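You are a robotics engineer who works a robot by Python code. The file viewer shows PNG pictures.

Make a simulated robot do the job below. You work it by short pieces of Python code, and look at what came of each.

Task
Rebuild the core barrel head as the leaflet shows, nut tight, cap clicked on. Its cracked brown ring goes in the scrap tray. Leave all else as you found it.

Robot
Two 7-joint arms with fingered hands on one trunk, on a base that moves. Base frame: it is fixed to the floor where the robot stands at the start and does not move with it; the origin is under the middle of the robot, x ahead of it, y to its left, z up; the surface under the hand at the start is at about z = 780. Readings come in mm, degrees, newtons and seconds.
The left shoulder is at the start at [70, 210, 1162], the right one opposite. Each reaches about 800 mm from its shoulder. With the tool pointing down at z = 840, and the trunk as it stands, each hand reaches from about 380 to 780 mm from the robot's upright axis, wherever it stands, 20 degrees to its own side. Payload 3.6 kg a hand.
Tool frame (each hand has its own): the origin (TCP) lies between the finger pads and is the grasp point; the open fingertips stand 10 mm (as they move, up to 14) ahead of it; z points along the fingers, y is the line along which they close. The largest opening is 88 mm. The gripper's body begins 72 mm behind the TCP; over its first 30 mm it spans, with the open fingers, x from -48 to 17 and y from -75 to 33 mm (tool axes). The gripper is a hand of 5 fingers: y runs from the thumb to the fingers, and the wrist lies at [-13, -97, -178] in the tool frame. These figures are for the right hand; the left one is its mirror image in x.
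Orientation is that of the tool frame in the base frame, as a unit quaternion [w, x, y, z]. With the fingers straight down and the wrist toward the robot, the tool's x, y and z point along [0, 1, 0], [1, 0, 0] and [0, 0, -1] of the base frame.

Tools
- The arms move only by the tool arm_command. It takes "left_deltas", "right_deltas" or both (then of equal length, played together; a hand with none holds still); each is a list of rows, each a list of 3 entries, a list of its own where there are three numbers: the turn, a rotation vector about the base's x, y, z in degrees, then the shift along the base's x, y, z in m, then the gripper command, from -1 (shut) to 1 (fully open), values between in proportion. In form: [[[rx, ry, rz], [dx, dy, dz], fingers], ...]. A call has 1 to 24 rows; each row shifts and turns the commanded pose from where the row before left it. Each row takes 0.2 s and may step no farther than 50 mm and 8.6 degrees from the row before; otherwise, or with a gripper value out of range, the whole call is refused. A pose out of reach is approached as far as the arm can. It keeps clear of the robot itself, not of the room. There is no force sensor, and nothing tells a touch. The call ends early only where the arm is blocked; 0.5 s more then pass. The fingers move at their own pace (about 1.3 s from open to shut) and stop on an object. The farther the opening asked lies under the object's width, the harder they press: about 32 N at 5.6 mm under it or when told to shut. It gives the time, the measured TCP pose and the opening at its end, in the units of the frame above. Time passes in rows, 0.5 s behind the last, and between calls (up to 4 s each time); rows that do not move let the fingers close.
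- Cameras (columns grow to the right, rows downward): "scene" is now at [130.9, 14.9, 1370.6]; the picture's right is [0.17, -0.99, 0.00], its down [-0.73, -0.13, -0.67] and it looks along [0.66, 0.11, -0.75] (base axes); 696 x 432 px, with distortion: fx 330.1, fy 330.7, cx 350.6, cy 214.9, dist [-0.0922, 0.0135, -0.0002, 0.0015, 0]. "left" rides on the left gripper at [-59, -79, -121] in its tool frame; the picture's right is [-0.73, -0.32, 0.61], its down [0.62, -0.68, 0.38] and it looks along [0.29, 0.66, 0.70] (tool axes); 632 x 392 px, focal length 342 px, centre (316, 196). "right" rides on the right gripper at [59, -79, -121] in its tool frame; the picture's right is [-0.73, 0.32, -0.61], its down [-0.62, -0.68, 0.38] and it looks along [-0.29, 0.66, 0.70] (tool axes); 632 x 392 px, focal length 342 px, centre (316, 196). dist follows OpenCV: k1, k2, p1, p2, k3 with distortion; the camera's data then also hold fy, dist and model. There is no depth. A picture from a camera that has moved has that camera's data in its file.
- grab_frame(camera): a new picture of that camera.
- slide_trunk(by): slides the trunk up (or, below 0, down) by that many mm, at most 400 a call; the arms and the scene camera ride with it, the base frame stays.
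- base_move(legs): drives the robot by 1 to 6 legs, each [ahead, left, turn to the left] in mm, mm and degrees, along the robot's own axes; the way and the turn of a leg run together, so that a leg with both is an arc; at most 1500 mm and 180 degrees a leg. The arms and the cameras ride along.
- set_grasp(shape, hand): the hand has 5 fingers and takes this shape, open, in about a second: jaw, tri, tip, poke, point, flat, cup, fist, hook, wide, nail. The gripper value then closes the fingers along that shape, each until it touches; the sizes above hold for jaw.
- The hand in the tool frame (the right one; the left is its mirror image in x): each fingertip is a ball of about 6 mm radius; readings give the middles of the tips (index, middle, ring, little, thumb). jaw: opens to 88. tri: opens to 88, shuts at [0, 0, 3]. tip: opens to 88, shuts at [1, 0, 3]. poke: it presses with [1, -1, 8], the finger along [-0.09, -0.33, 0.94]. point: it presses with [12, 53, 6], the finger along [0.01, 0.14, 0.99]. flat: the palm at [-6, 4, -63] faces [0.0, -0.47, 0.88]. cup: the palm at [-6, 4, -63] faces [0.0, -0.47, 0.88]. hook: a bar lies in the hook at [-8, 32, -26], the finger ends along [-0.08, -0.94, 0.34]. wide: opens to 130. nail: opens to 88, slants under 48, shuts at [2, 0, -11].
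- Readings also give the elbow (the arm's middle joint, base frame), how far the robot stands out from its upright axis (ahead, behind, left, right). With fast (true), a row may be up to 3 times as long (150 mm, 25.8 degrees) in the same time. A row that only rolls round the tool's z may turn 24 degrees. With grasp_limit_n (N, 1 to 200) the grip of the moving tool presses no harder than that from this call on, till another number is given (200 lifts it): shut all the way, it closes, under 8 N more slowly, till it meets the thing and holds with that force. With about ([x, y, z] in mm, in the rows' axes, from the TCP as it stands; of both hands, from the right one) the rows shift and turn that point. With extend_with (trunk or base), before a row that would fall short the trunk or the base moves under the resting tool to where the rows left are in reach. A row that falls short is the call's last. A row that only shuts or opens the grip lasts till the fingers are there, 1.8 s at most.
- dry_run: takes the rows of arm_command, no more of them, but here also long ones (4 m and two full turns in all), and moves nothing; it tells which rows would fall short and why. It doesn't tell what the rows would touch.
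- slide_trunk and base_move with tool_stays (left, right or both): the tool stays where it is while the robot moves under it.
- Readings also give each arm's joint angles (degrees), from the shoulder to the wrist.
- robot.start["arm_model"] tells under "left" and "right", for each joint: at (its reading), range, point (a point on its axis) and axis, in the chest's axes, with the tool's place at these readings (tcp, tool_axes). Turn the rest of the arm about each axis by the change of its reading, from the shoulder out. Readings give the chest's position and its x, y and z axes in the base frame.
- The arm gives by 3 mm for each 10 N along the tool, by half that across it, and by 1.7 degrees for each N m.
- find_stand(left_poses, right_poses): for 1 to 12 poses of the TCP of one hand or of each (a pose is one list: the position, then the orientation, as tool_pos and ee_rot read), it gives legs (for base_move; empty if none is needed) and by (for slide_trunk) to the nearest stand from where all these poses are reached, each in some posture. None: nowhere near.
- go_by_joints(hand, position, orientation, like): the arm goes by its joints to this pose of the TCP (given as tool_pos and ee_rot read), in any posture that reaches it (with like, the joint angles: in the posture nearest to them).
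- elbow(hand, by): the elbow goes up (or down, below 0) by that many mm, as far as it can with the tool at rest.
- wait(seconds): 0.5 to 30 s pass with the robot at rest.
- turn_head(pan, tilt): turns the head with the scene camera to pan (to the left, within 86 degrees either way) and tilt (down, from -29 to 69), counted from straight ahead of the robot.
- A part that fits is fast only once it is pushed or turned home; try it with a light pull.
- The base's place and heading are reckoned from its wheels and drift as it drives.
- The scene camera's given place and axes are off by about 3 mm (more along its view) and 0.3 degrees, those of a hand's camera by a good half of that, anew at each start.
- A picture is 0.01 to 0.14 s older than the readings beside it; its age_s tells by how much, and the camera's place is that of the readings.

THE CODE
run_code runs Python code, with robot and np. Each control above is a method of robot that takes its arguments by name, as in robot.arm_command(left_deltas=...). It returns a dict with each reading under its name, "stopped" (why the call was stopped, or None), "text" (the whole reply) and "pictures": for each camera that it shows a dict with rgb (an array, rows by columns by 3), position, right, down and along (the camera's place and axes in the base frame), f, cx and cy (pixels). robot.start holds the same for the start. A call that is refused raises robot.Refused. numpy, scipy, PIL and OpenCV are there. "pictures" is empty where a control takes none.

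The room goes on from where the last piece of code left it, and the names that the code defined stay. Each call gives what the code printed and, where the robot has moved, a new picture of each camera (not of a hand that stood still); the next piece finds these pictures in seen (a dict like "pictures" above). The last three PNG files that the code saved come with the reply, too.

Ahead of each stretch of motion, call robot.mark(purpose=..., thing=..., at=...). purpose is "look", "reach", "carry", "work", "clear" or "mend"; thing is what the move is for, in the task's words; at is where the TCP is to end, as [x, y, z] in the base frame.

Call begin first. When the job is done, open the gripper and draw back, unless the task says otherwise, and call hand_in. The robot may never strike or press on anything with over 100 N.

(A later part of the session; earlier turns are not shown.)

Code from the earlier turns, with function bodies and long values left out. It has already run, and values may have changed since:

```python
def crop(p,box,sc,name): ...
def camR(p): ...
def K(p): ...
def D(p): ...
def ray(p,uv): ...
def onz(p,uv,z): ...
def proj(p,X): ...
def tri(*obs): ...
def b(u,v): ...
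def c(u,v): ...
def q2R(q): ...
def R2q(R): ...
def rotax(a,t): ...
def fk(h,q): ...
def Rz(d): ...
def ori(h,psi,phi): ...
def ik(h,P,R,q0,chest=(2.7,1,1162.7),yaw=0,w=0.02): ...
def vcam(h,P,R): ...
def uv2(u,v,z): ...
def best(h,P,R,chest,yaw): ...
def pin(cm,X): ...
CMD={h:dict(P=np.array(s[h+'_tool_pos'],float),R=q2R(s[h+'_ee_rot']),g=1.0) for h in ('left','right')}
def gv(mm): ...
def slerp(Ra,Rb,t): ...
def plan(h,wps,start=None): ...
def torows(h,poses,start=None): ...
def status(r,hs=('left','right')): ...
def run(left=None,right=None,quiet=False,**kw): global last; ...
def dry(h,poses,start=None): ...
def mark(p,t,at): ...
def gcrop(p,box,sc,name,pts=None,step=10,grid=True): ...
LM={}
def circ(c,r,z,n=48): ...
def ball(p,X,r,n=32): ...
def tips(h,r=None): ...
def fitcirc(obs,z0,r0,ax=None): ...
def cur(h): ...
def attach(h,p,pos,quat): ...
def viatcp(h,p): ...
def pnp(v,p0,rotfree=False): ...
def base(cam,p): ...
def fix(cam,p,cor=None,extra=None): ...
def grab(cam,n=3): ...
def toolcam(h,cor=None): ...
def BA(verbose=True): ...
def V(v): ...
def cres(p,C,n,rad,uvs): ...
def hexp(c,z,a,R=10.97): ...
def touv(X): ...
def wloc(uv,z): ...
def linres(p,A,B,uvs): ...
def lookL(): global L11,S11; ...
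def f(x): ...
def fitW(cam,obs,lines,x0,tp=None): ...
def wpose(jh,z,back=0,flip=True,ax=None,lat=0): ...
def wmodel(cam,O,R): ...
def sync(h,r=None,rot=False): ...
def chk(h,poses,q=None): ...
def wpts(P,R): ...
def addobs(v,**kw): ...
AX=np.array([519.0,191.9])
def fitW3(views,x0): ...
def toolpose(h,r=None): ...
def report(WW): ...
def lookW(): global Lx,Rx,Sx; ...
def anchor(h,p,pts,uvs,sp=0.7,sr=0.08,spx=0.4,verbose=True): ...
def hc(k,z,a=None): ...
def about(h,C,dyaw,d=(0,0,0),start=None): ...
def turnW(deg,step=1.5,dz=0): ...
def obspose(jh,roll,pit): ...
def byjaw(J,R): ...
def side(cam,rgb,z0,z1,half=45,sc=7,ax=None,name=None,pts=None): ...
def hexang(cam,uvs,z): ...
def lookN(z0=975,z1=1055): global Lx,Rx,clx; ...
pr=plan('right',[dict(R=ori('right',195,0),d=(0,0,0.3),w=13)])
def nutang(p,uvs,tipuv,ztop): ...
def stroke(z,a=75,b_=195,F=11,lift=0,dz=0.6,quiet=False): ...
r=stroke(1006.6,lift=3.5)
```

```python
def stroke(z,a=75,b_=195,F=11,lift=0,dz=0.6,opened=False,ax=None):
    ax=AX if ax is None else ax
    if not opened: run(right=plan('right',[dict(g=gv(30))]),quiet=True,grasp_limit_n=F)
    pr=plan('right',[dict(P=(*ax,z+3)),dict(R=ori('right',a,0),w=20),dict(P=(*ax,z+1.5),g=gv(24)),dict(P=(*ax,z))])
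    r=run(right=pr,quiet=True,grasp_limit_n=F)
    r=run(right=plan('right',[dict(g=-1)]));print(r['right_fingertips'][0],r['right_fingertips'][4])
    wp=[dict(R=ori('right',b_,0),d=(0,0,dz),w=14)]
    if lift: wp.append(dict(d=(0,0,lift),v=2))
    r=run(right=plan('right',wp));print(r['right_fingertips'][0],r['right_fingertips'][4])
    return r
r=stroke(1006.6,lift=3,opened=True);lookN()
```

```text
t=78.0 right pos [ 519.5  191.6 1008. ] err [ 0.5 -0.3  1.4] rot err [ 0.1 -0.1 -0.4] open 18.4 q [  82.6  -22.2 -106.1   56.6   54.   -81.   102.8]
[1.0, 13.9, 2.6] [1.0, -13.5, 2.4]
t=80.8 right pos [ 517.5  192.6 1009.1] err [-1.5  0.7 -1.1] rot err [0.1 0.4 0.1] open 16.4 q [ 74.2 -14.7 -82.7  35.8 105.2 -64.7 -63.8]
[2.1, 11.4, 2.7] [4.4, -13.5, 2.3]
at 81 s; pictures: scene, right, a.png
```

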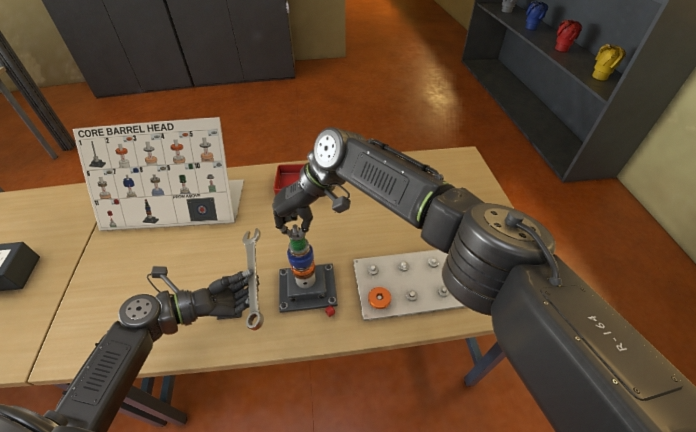

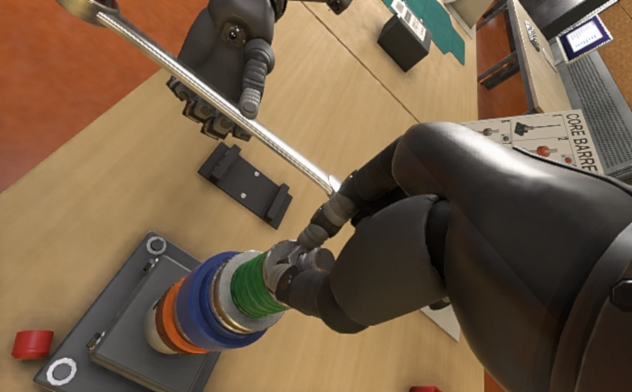

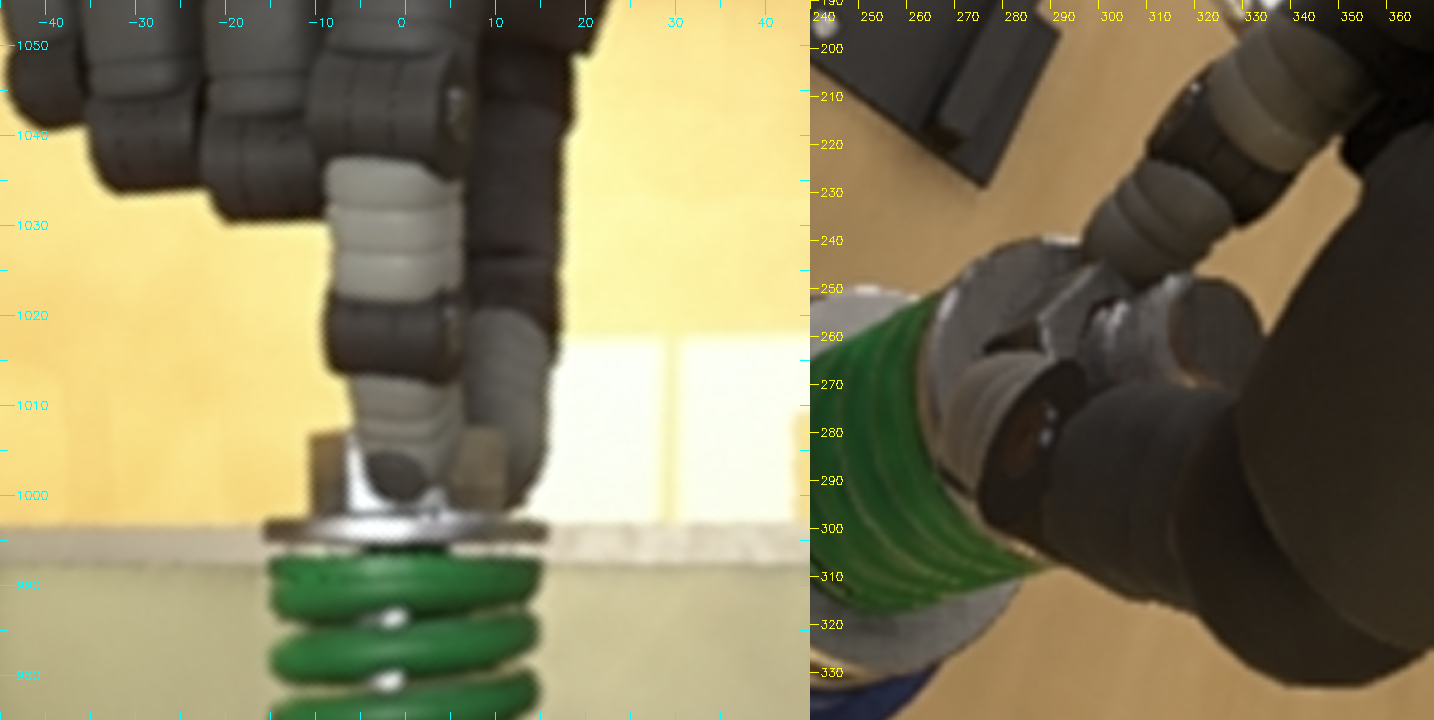

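```python
NUTTURN=306
def stroke(z,a=75,b_=195,F=11,lift=0,dz=0.5,opened=False,ax=None,w=8.5):
    ax=AX if ax is None else ax
    if not opened: run(right=plan('right',[dict(g=gv(30))]),quiet=True,grasp_limit_n=F)
    pr=plan('right',[dict(P=(*ax,z+3)),dict(R=ori('right',a,0),w=19),dict(P=(*ax,z+1.5),g=gv(24)),dict(P=(*ax,z))])
    r=run(right=pr,quiet=True,grasp_limit_n=F)
    r=run(right=plan('right',[dict(g=-1)]));print(r['right_fingertips'][0],r['right_fingertips'][4])
    wp=[dict(R=ori('right',b_,0),d=(0,0,dz),w=w)]
    if lift: wp.append(dict(d=(0,0,lift),v=2))
    r=run(right=plan('right',wp));print(r['right_fingertips'][0],r['right_fingertips'][4])
    return r
r=stroke(1007,a=86,b_=197,lift=2.5);lookN()
```

```text
t=86.4 right pos [ 518.5  192.  1008.9] err [-0.5  0.1  1.9] rot err [-0.1 -0.4  0. ] open 19.5 q [ 76.6 -16.4 -96.2  63.6  41.7 -80.9  91.1]
[0.9, 13.6, 3.6] [0.5, -14.0, 2.0]
t=89.9 right pos [ 519.9  191.  1007.9] err [ 0.9 -0.9 -2.1] rot err [ 0.1  0.2 -0.1] open 19.4 q [ 73.7 -15.7 -80.3  33.7 103.5 -66.8 -66.6]
[-0.7, 13.3, 2.1] [1.2, -14.1, 2.7]
at 90 s; pictures: scene, a.png
```

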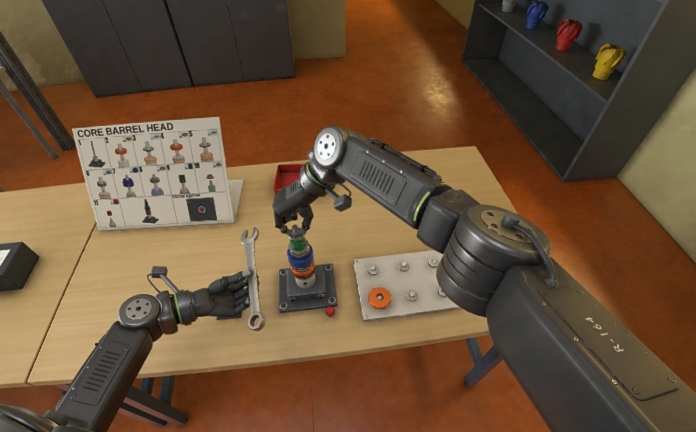

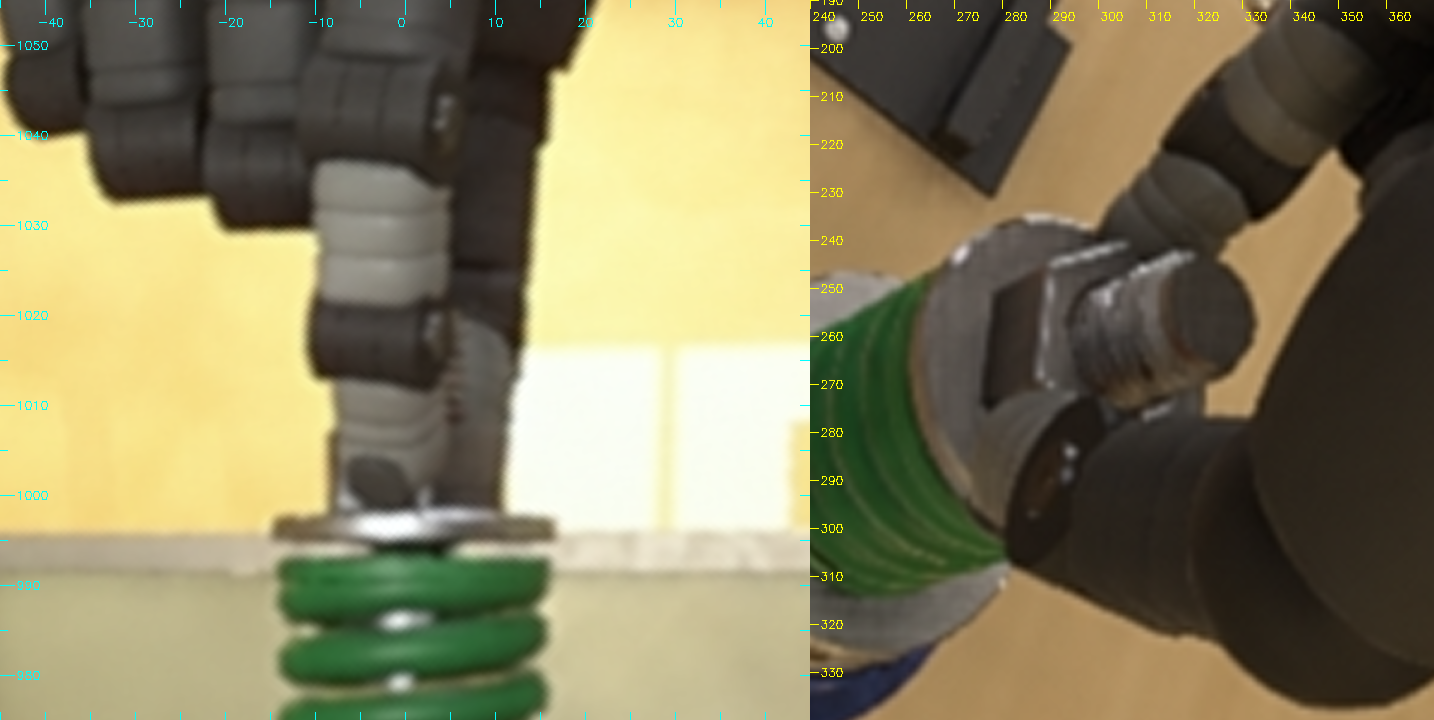

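```python
nutang(Rx,[(289,245),(286.5,271.5)],(323.5,255.5),1010)
r=stroke(1007.5,a=78,b_=197,lift=2.5);lookN()
```

```text
[np.float64(8.0), np.float64(10.1)] [11.4, 11.8]
t=95.2 right pos [ 518.6  191.6 1008.5] err [-0.4 -0.3  1. ] rot err [ 0.1 -0.5 -0.2] open 18.0 q [  81.3  -20.1 -103.3   59.4   50.2  -81.2  100.3]
[0.0, 14.0, 3.7] [0.7, -14.1, 2.4]
t=98.8 right pos [ 520.   191.5 1009.4] err [ 1.  -0.4 -1.1] rot err [ 0.2  0.  -0.3] open 18.0 q [ 73.6 -15.7 -80.7  33.7 103.8 -66.3 -66.7]
[0.6, 12.8, 2.2] [1.0, -14.9, 1.8]
at 99 s; pictures: scene, a.png
```

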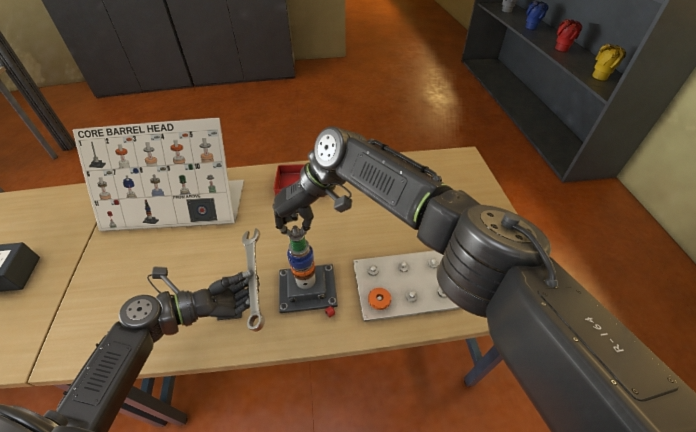

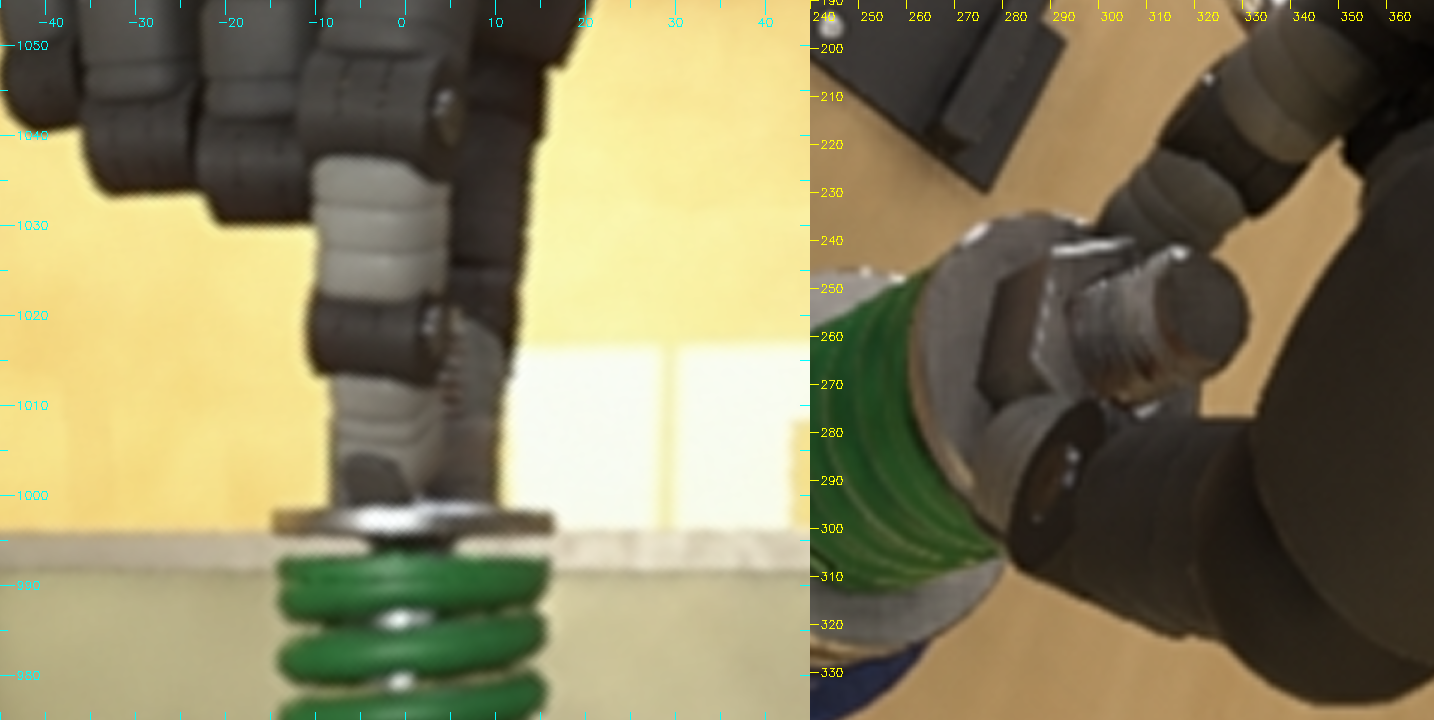

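```python
NUTTURN=523
r=stroke(1008.1,a=77,b_=197,lift=2.5);lookN()
```

```text
t=104.3 right pos [ 520.   191.6 1007.5] err [ 1.  -0.3 -0.6] rot err [ 0.2 -0.   0. ] open 21.2 q [  81.3  -20.9 -104.    58.1   51.1  -81.   100.8]
[1.2, 15.3, 3.2] [0.5, -15.3, 2.2]
t=108.3 right pos [ 518.1  192.9 1008.3] err [-0.9  1.  -2.8] rot err [ 0.3  0.1 -0.1] open 17.4 q [ 74.5 -15.6 -83.3  33.6 106.7 -65.5 -67. ]
[0.0, 13.3, 3.1] [0.6, -15.0, 2.4]
at 108 s; pictures: scene, a.png
```

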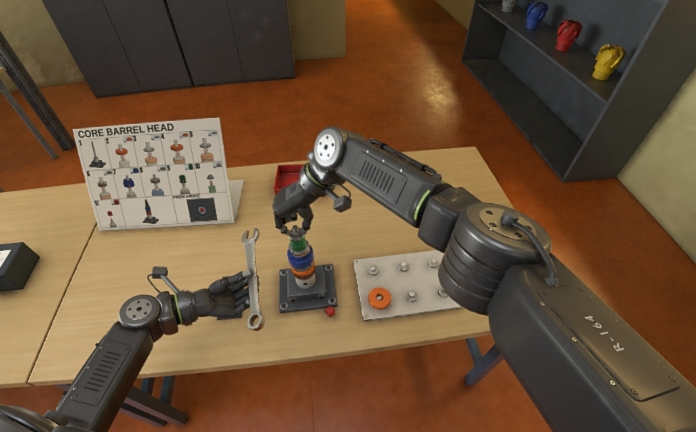

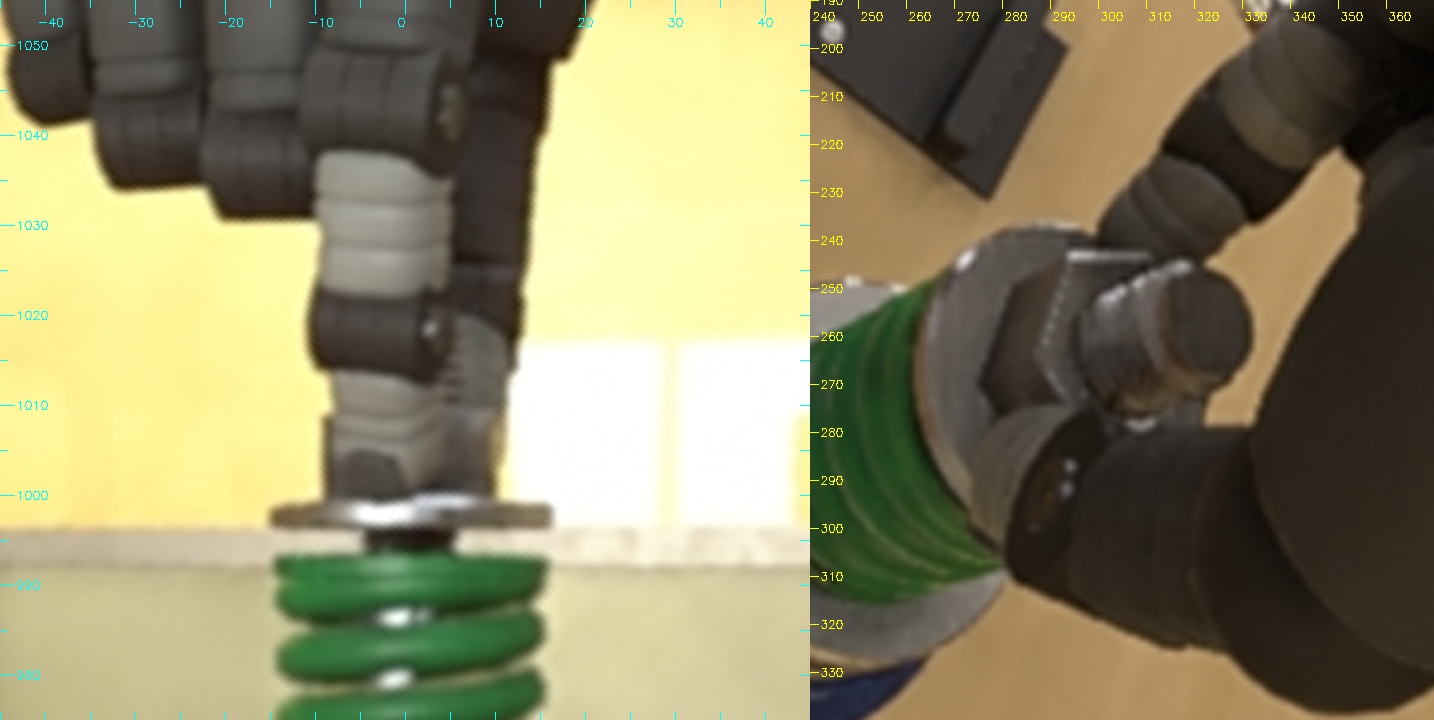

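```python
nutang(Rx,[(293.5,243),(287.5,265.5)],(323.5,258),1011)
NUTTURN=634
r=stroke(1008.6,a=75,b_=199,lift=2.5,F=13);lookN()
```

```text
[np.float64(54.2), np.float64(53.6)] [11.4, 10.7]
t=113.8 right pos [ 520.4  193.2 1008.4] err [ 1.4  1.3 -0.2] rot err [ 0.  -0.4  0.2] open 19.4 q [  83.1  -21.9 -105.5   57.1   53.8  -81.1  102.5]
[-0.1, 13.7, 2.8] [1.3, -15.3, 2.2]
t=117.9 right pos [ 516.1  192.  1009.4] err [-2.9  0.1 -2.2] rot err [-0.2  0.2 -0.1] open 17.3 q [ 74.5 -17.3 -80.4  30.8 104.8 -68.7 -69.4]
[2.2, 11.2, 2.2] [3.2, -12.5, 1.6]
at 118 s; pictures: scene, a.png
```

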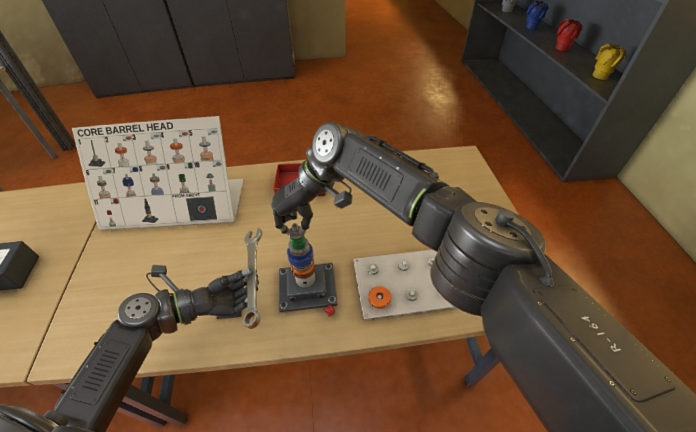

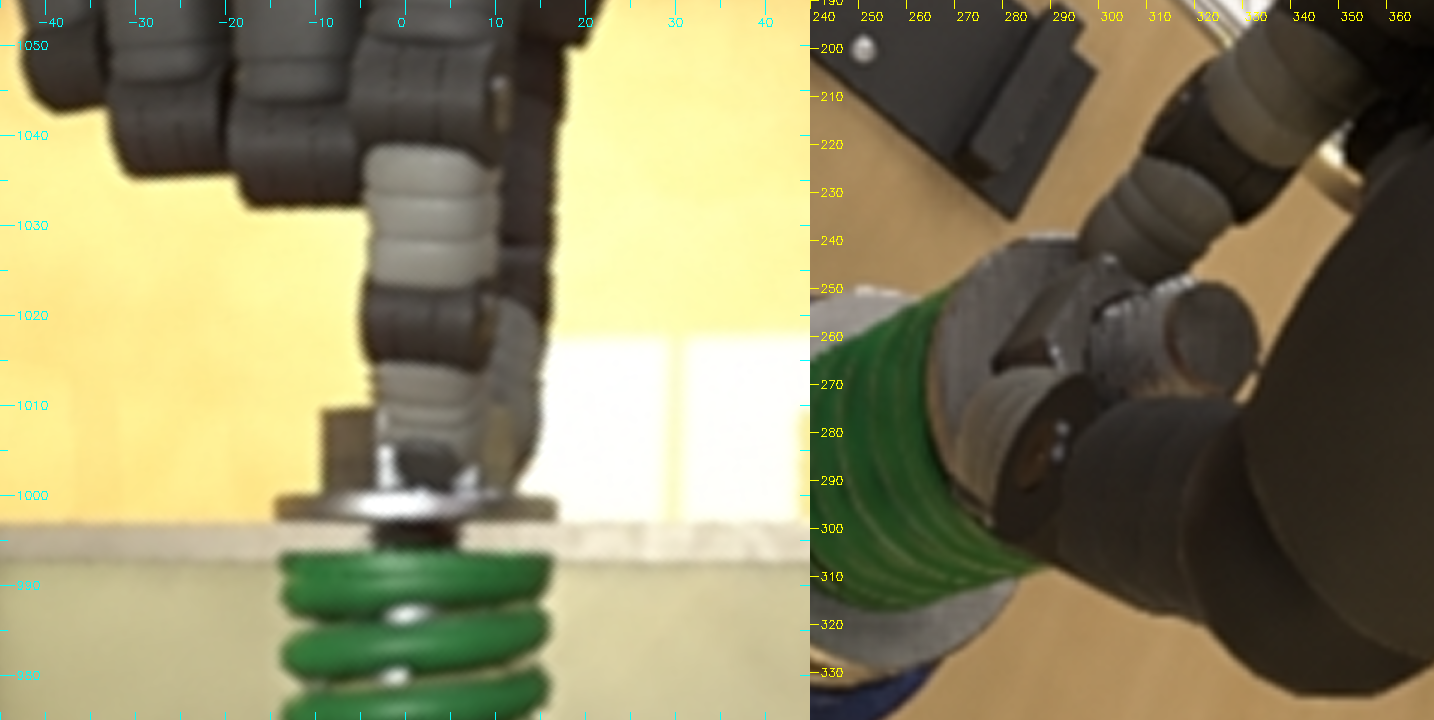

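```python
nutang(Rx,[(302,243.5),(289,261.5)],(323.7,260.3),1011.5)
NUTTURN=740
r=stroke(1009.2,a=98,b_=197,lift=2.5,F=11);lookN()
```

```text
[np.float64(34.8), np.float64(41.6)] [10.7, 10.5]
t=123.8 right pos [ 518.9  193.4 1009.2] err [-0.1  1.5  0. ] rot err [ 0.  -0.3  0. ] open 16.7 q [ 75.8 -11.9 -94.9  69.1  40.5 -75.2  81.5]
[0.5, 14.1, 4.2] [0.3, -13.9, 2.6]
t=127.2 right pos [ 518.8  191.3 1009.8] err [-0.2 -0.6 -2.4] rot err [ 0.   0.  -0.2] open 14.4 q [ 75.4 -15.1 -84.9  34.6 108.3 -65.3 -66.4]
[0.5, 14.1, 4.2] [0.8, -14.6, 1.7]
at 127 s; pictures: scene, a.png
```

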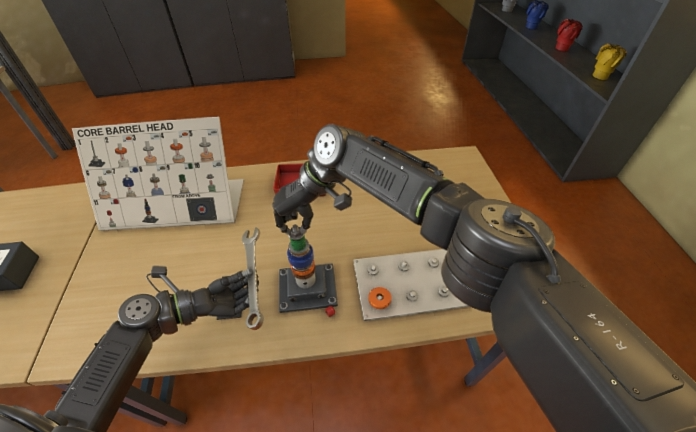

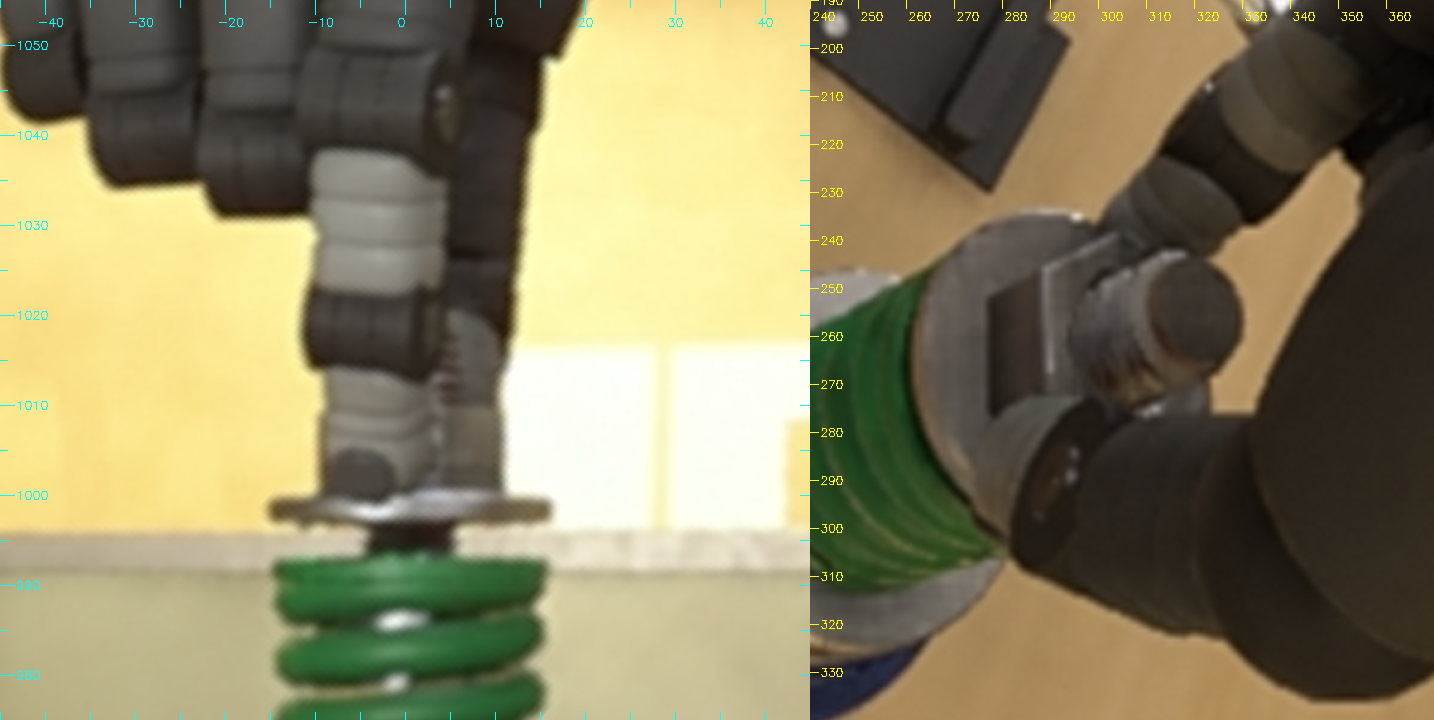

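```python
nutang(Rx,[(288.5,246),(289.5,270)],(320.5,255),1012)
NUTTURN=836
r=stroke(1009.6,a=77,b_=197,lift=2.5,F=11);lookN()
```

```text
[np.float64(14.3), np.float64(13.4)] [10.9, 10.4]
t=131.4 right pos [ 519.5  192.2 1009.3] err [ 0.5  0.3 -0.3] rot err [-0.  -0.3  0.3] open 23.7 q [  82.2  -20.7 -104.5   59.    51.7  -80.9  101.2]
[-0.1, 14.8, 1.6] [0.5, -14.4, 1.3]
t=135.1 right pos [ 520.7  191.5 1012.3] err [ 1.7 -0.4 -0.3] rot err [-0.1  0.1 -0.1] open 19.3 q [ 74.3 -15.7 -81.9  33.6 105.  -66.3 -66.6]
[0.0, 14.5, 2.7] [2.3, -14.5, 2.0]
at 135 s; pictures: scene, right, a.png
```

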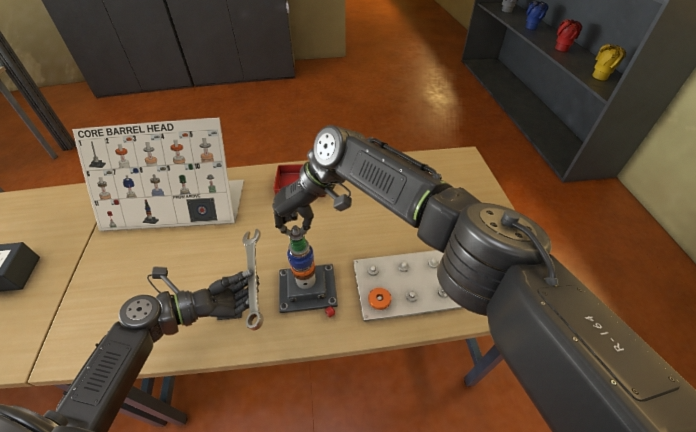

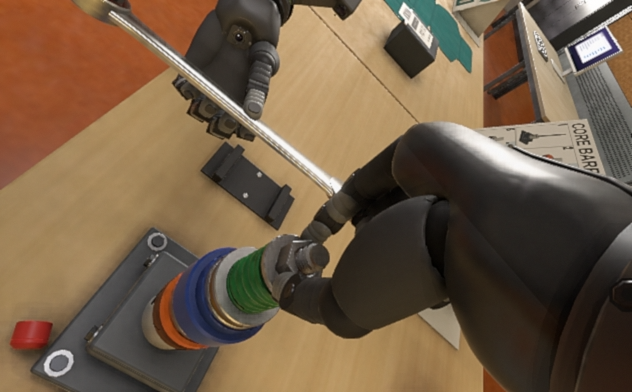

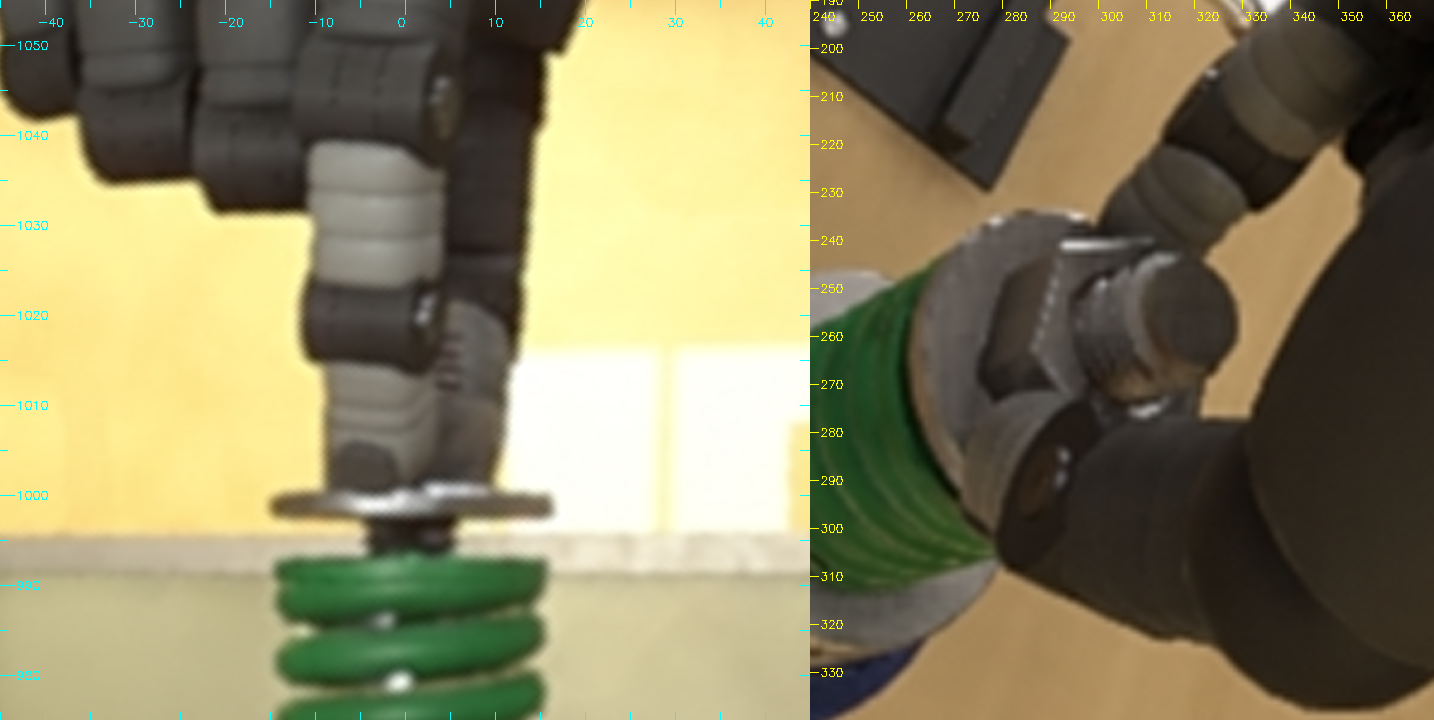

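```python
NUTTURN=937
r=stroke(1010.1,a=76,b_=197,lift=2.5,F=11);lookN()
```

```text
t=139.5 right pos [ 518.7  191.7 1010.1] err [-0.3 -0.2  0. ] rot err [ 0.2 -0.6  0.2] open 19.4 q [  83.   -21.2 -105.6   58.6   53.1  -80.8  102.5]
[0.0, 14.8, 3.9] [0.9, -14.0, 1.6]
t=143.2 right pos [ 519.5  192.7 1011.5] err [ 0.5  0.8 -1.6] rot err [-0.1  0.1 -0.1] open 19.1 q [ 73.9 -15.6 -81.1  34.  104.1 -66.5 -66.3]
[1.1, 12.9, 3.1] [0.3, -15.6, 1.9]
at 143 s; pictures: scene, a.png
```

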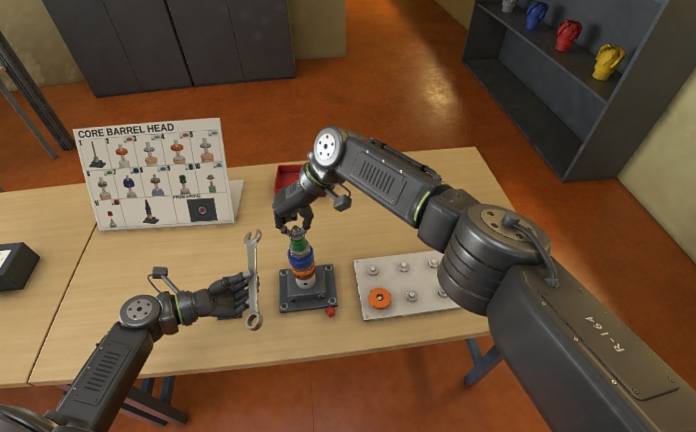

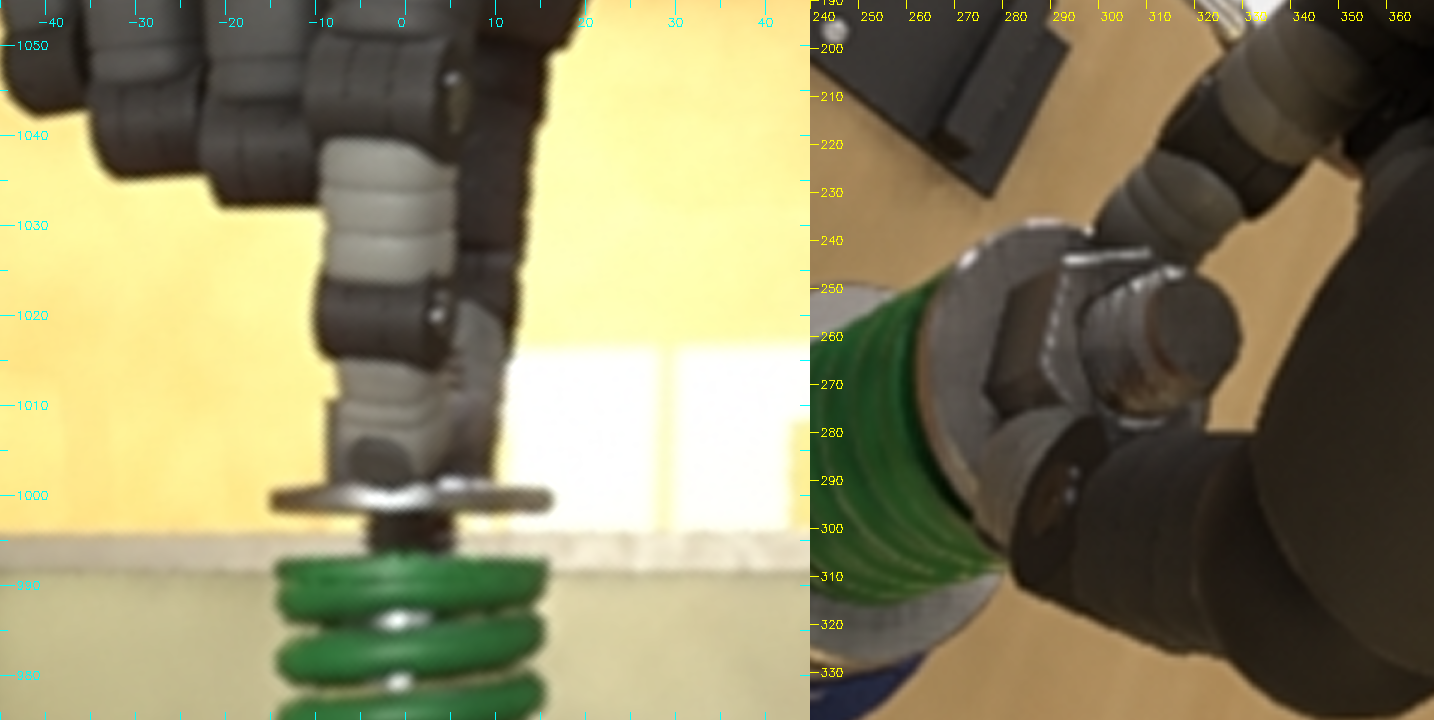

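```python
NUTTURN=1059
r=stroke(1010.7,a=76,b_=197,lift=2.5,F=11);lookN()
```

```text
t=148.6 right pos [ 519.5  190.8 1011.4] err [ 0.5 -1.1  0.7] rot err [-0.1 -0.6  0.1] open 17.3 q [  83.1  -21.3 -105.9   58.3   53.3  -80.8  102.6]
[0.0, 14.0, 3.1] [-0.6, -13.7, 2.2]
t=152.3 right pos [ 519.9  191.7 1012. ] err [ 0.9 -0.2 -1.7] rot err [ 0.2  0.1 -0.3] open 15.5 q [ 74.7 -15.2 -81.7  34.8 105.1 -66.3 -65.7]
[-0.3, 13.8, 4.3] [1.3, -14.4, 2.3]
at 152 s; pictures: scene, right, a.png
```

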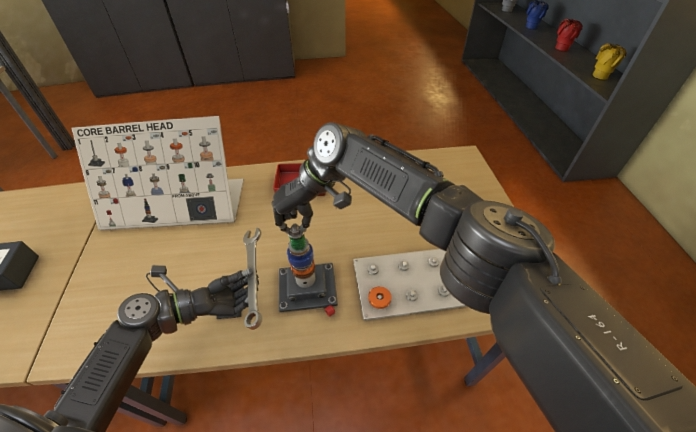

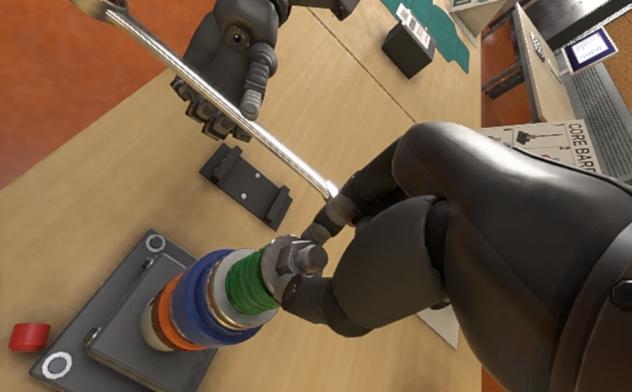

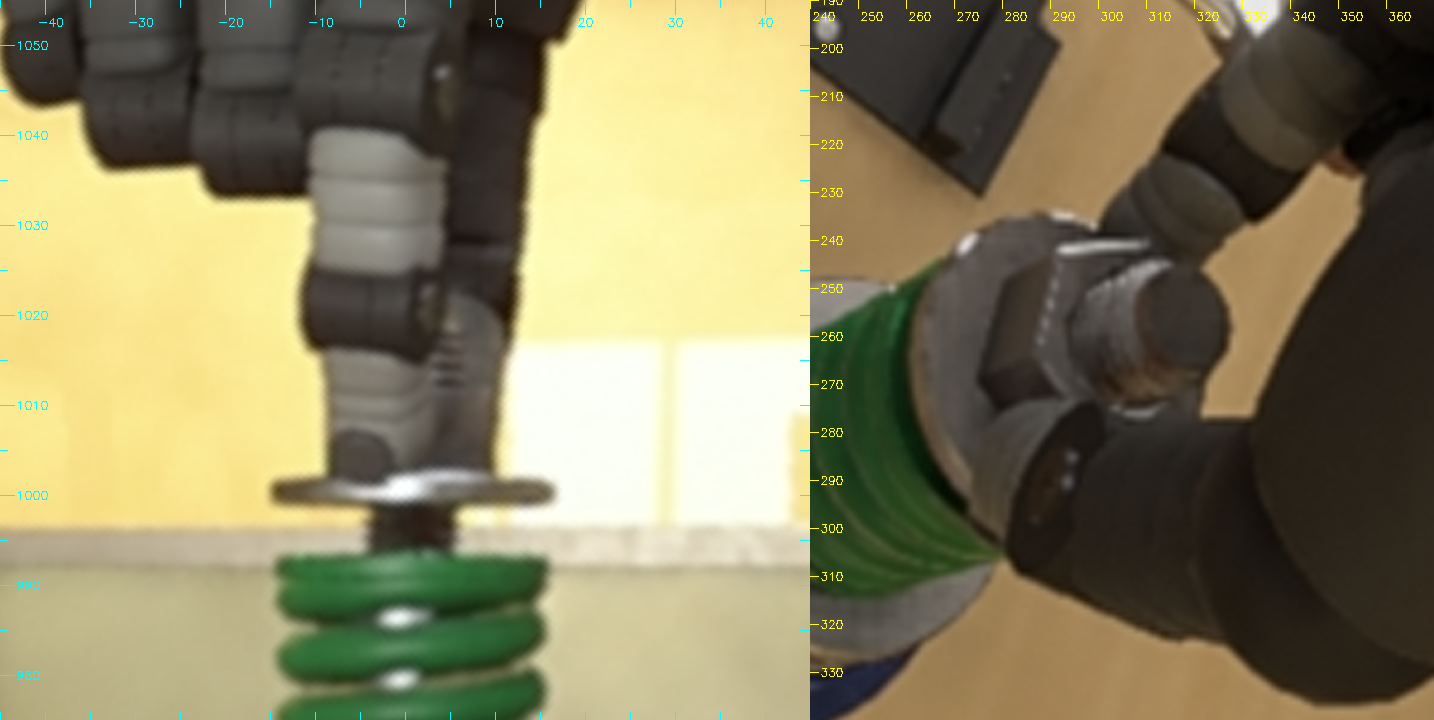

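```python
NUTTURN=1179
mark('work','nut',(*AX,1050))
run(right=plan('right',[dict(g=gv(34))]),quiet=True)
r=run(right=plan('right',[dict(d=(0,0,25),v=13),dict(P=(AX[0]-25,AX[1]-25,1062),R=ori('right',150,0))]))
r=robot.set_grasp(shape='point',hand='right');last=r;CMD['right']['g']=1.0
print(r['right_fingertips'],r['right_opening']);status(r,['right'])
lookN(985,1100)
```

```text
t=156.2 right pos [ 493.2  166.4 1058.9] err [-0.8 -0.5 -3.1] rot err [ 0.2 -0.1  0.1] open 35.2 q [ 88.2   4.1 -99.9  84.5  71.9 -45.6  28.9]
[[11.9, 53.4, -0.6], [-7.9, -6.5, -44.8], [-21.3, -7.9, -50.6], [-31.1, -9.2, -51.1], [16.2, 27.6, -23.0]] 0.0
t=157.8 right pos [ 493.   166.3 1059.2] err [-1.  -0.6 -2.8] rot err [ 0.1 -0.  -0. ] open 0.0 q [ 88.3   4.1 -99.9  84.5  71.8 -45.7  29. ]
at 158 s; pictures: scene, right, a.png
```

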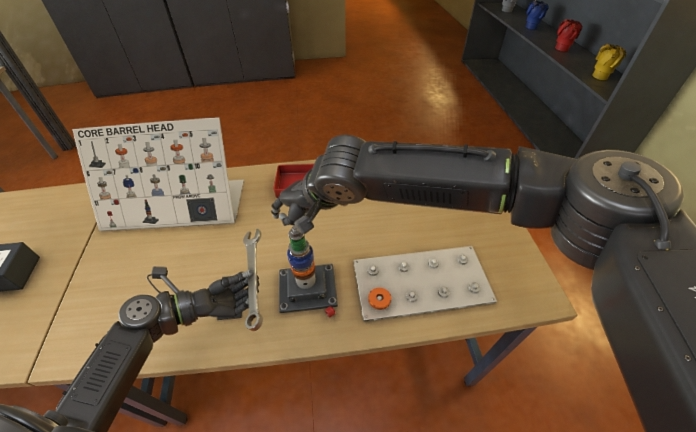

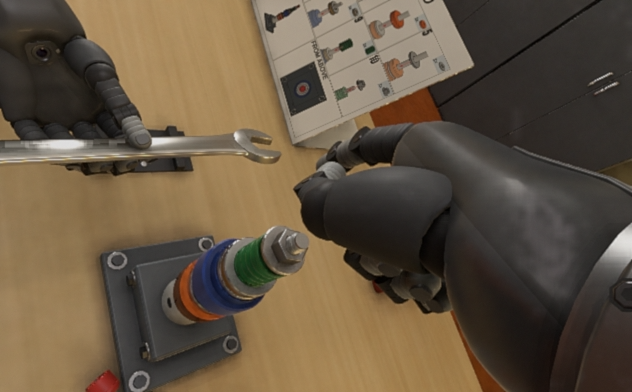

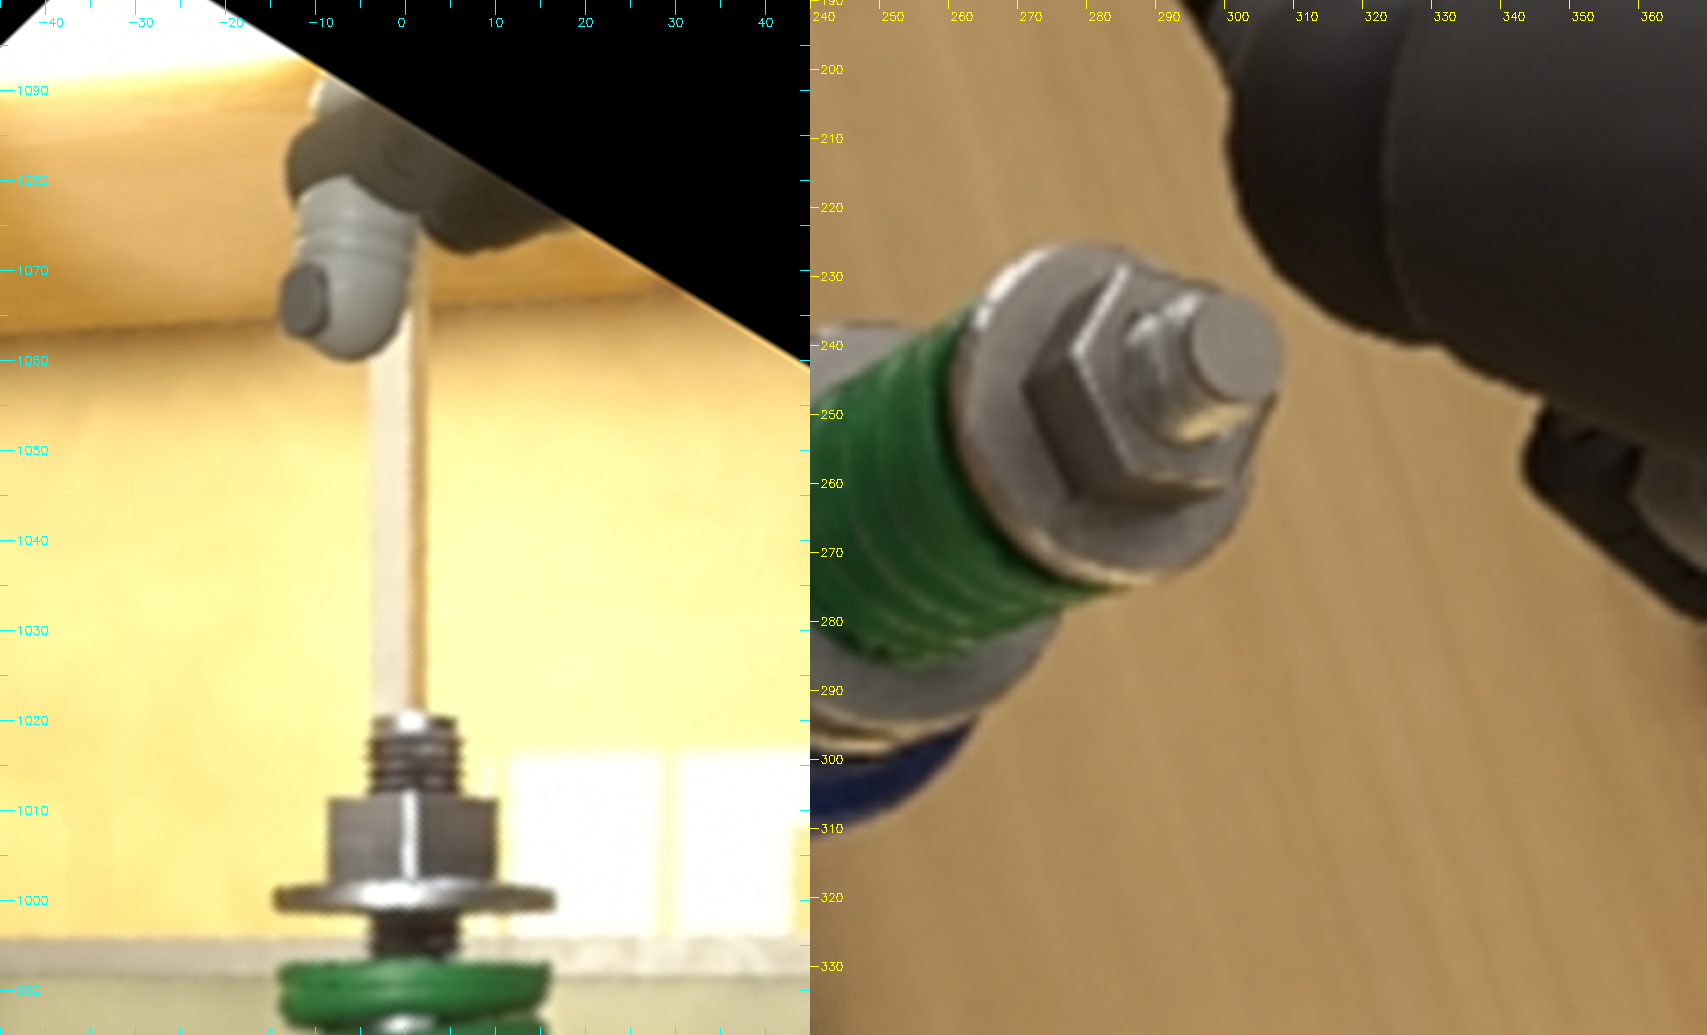

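```python
def startpose(h,n=4):
    key=h+' fingertips at the last pose, as now bent (base frame)';out=[]
    for k in range(n):
        dl=k/n
        d=robot.dry_run(**{h+'_deltas':[[[0,0,0],[dl/1000]*3,CMD[h]['g']]]})
        out.append(np.array(d[key])-dl-np.array(last[h+'_fingertips'])@CMD[h]['R'].T)
    out=np.mean(out,0);return out
for h in ('right','left'):
    o=startpose(h);print(h,o,o.mean(0),'reading',last[h+'_tool_pos'],'cmd',CMD[h]['P'])
```

```text
right [[ 494.   167.4 1058.5]
 [ 494.3  167.2 1058.3]
 [ 493.1  165.9 1057.5]
 [ 494.   166.9 1058.8]
 [ 493.9  166.1 1058.1]] [ 493.9  166.7 1058.3] reading [493.0, 166.3, 1059.2] cmd [ 494.   166.9 1062. ]
left [[435.1 265.9 961.3]
 [434.8 265.6 960.7]
 [435.2 265.9 959.8]
 [434.6 265.5 960.7]
 [435.  266.3 960.1]] [434.9 265.9 960.5] reading [434.9, 263.9, 960.7] cmd [435. 265. 960.]
at 158 s; pictures: scene
```

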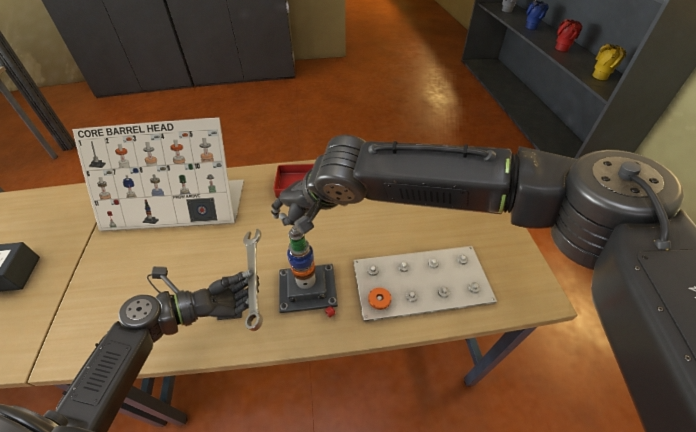

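```python
def sync(h,r=None,rot=False):
    if rot: CMD[h]['R']=q2R(last[h+'_ee_rot'])
    o=startpose(h,2).mean(0);d=o-CMD[h]['P'];CMD[h]['P']=o;return d
print(sync('right'))
FT=np.array([11.9,52.8,-0.3])
Rp=ori('right',150,0);Rp=Rp@rotax([1,0,0],np.radians(7));print(Rp@np.array([.01,.14,.99]))
def fpos(a,rad,z): return np.array([AX[0]+rad*np.cos(np.radians(a)),AX[1]+rad*np.sin(np.radians(a)),z])-Rp@FT
def circle(a0,da,z0,z1,rad=8,step=24):
    n=int(np.ceil(abs(da)/step));return [dict(P=fpos(a0+da*i/n,rad,z0+(z1-z0)*i/n)) for i in range(1,n+1)]
ZF=1009.4
pr=plan('right',[dict(P=fpos(100,24,1030),R=Rp,v=15),dict(P=fpos(105,21,ZF+1),v=10),dict(P=fpos(115,16,ZF)),dict(P=fpos(130,11,ZF))]+circle(130,530,ZF,ZF+3.0))
print(len(pr))
r=run(right=pr[:6],quiet=True);r=run(right=pr[6:]);print(r['right_fingertips'][0])
AF=660;lookN()
```

```text
[-0.2 -0.2 -3.7]
[ 0.  0. -1.]
29
t=164.9 right pos [ 496.8  137.8 1017.1] err [-10.3   4.2  -1.4] rot err [0.  0.4 2.5] open 0.0 q [  86.3    4.5 -102.5   79.4   80.7  -47.6   16.9]
[16.4, 56.0, -1.9]
at 165 s; pictures: scene, right, a.png
```

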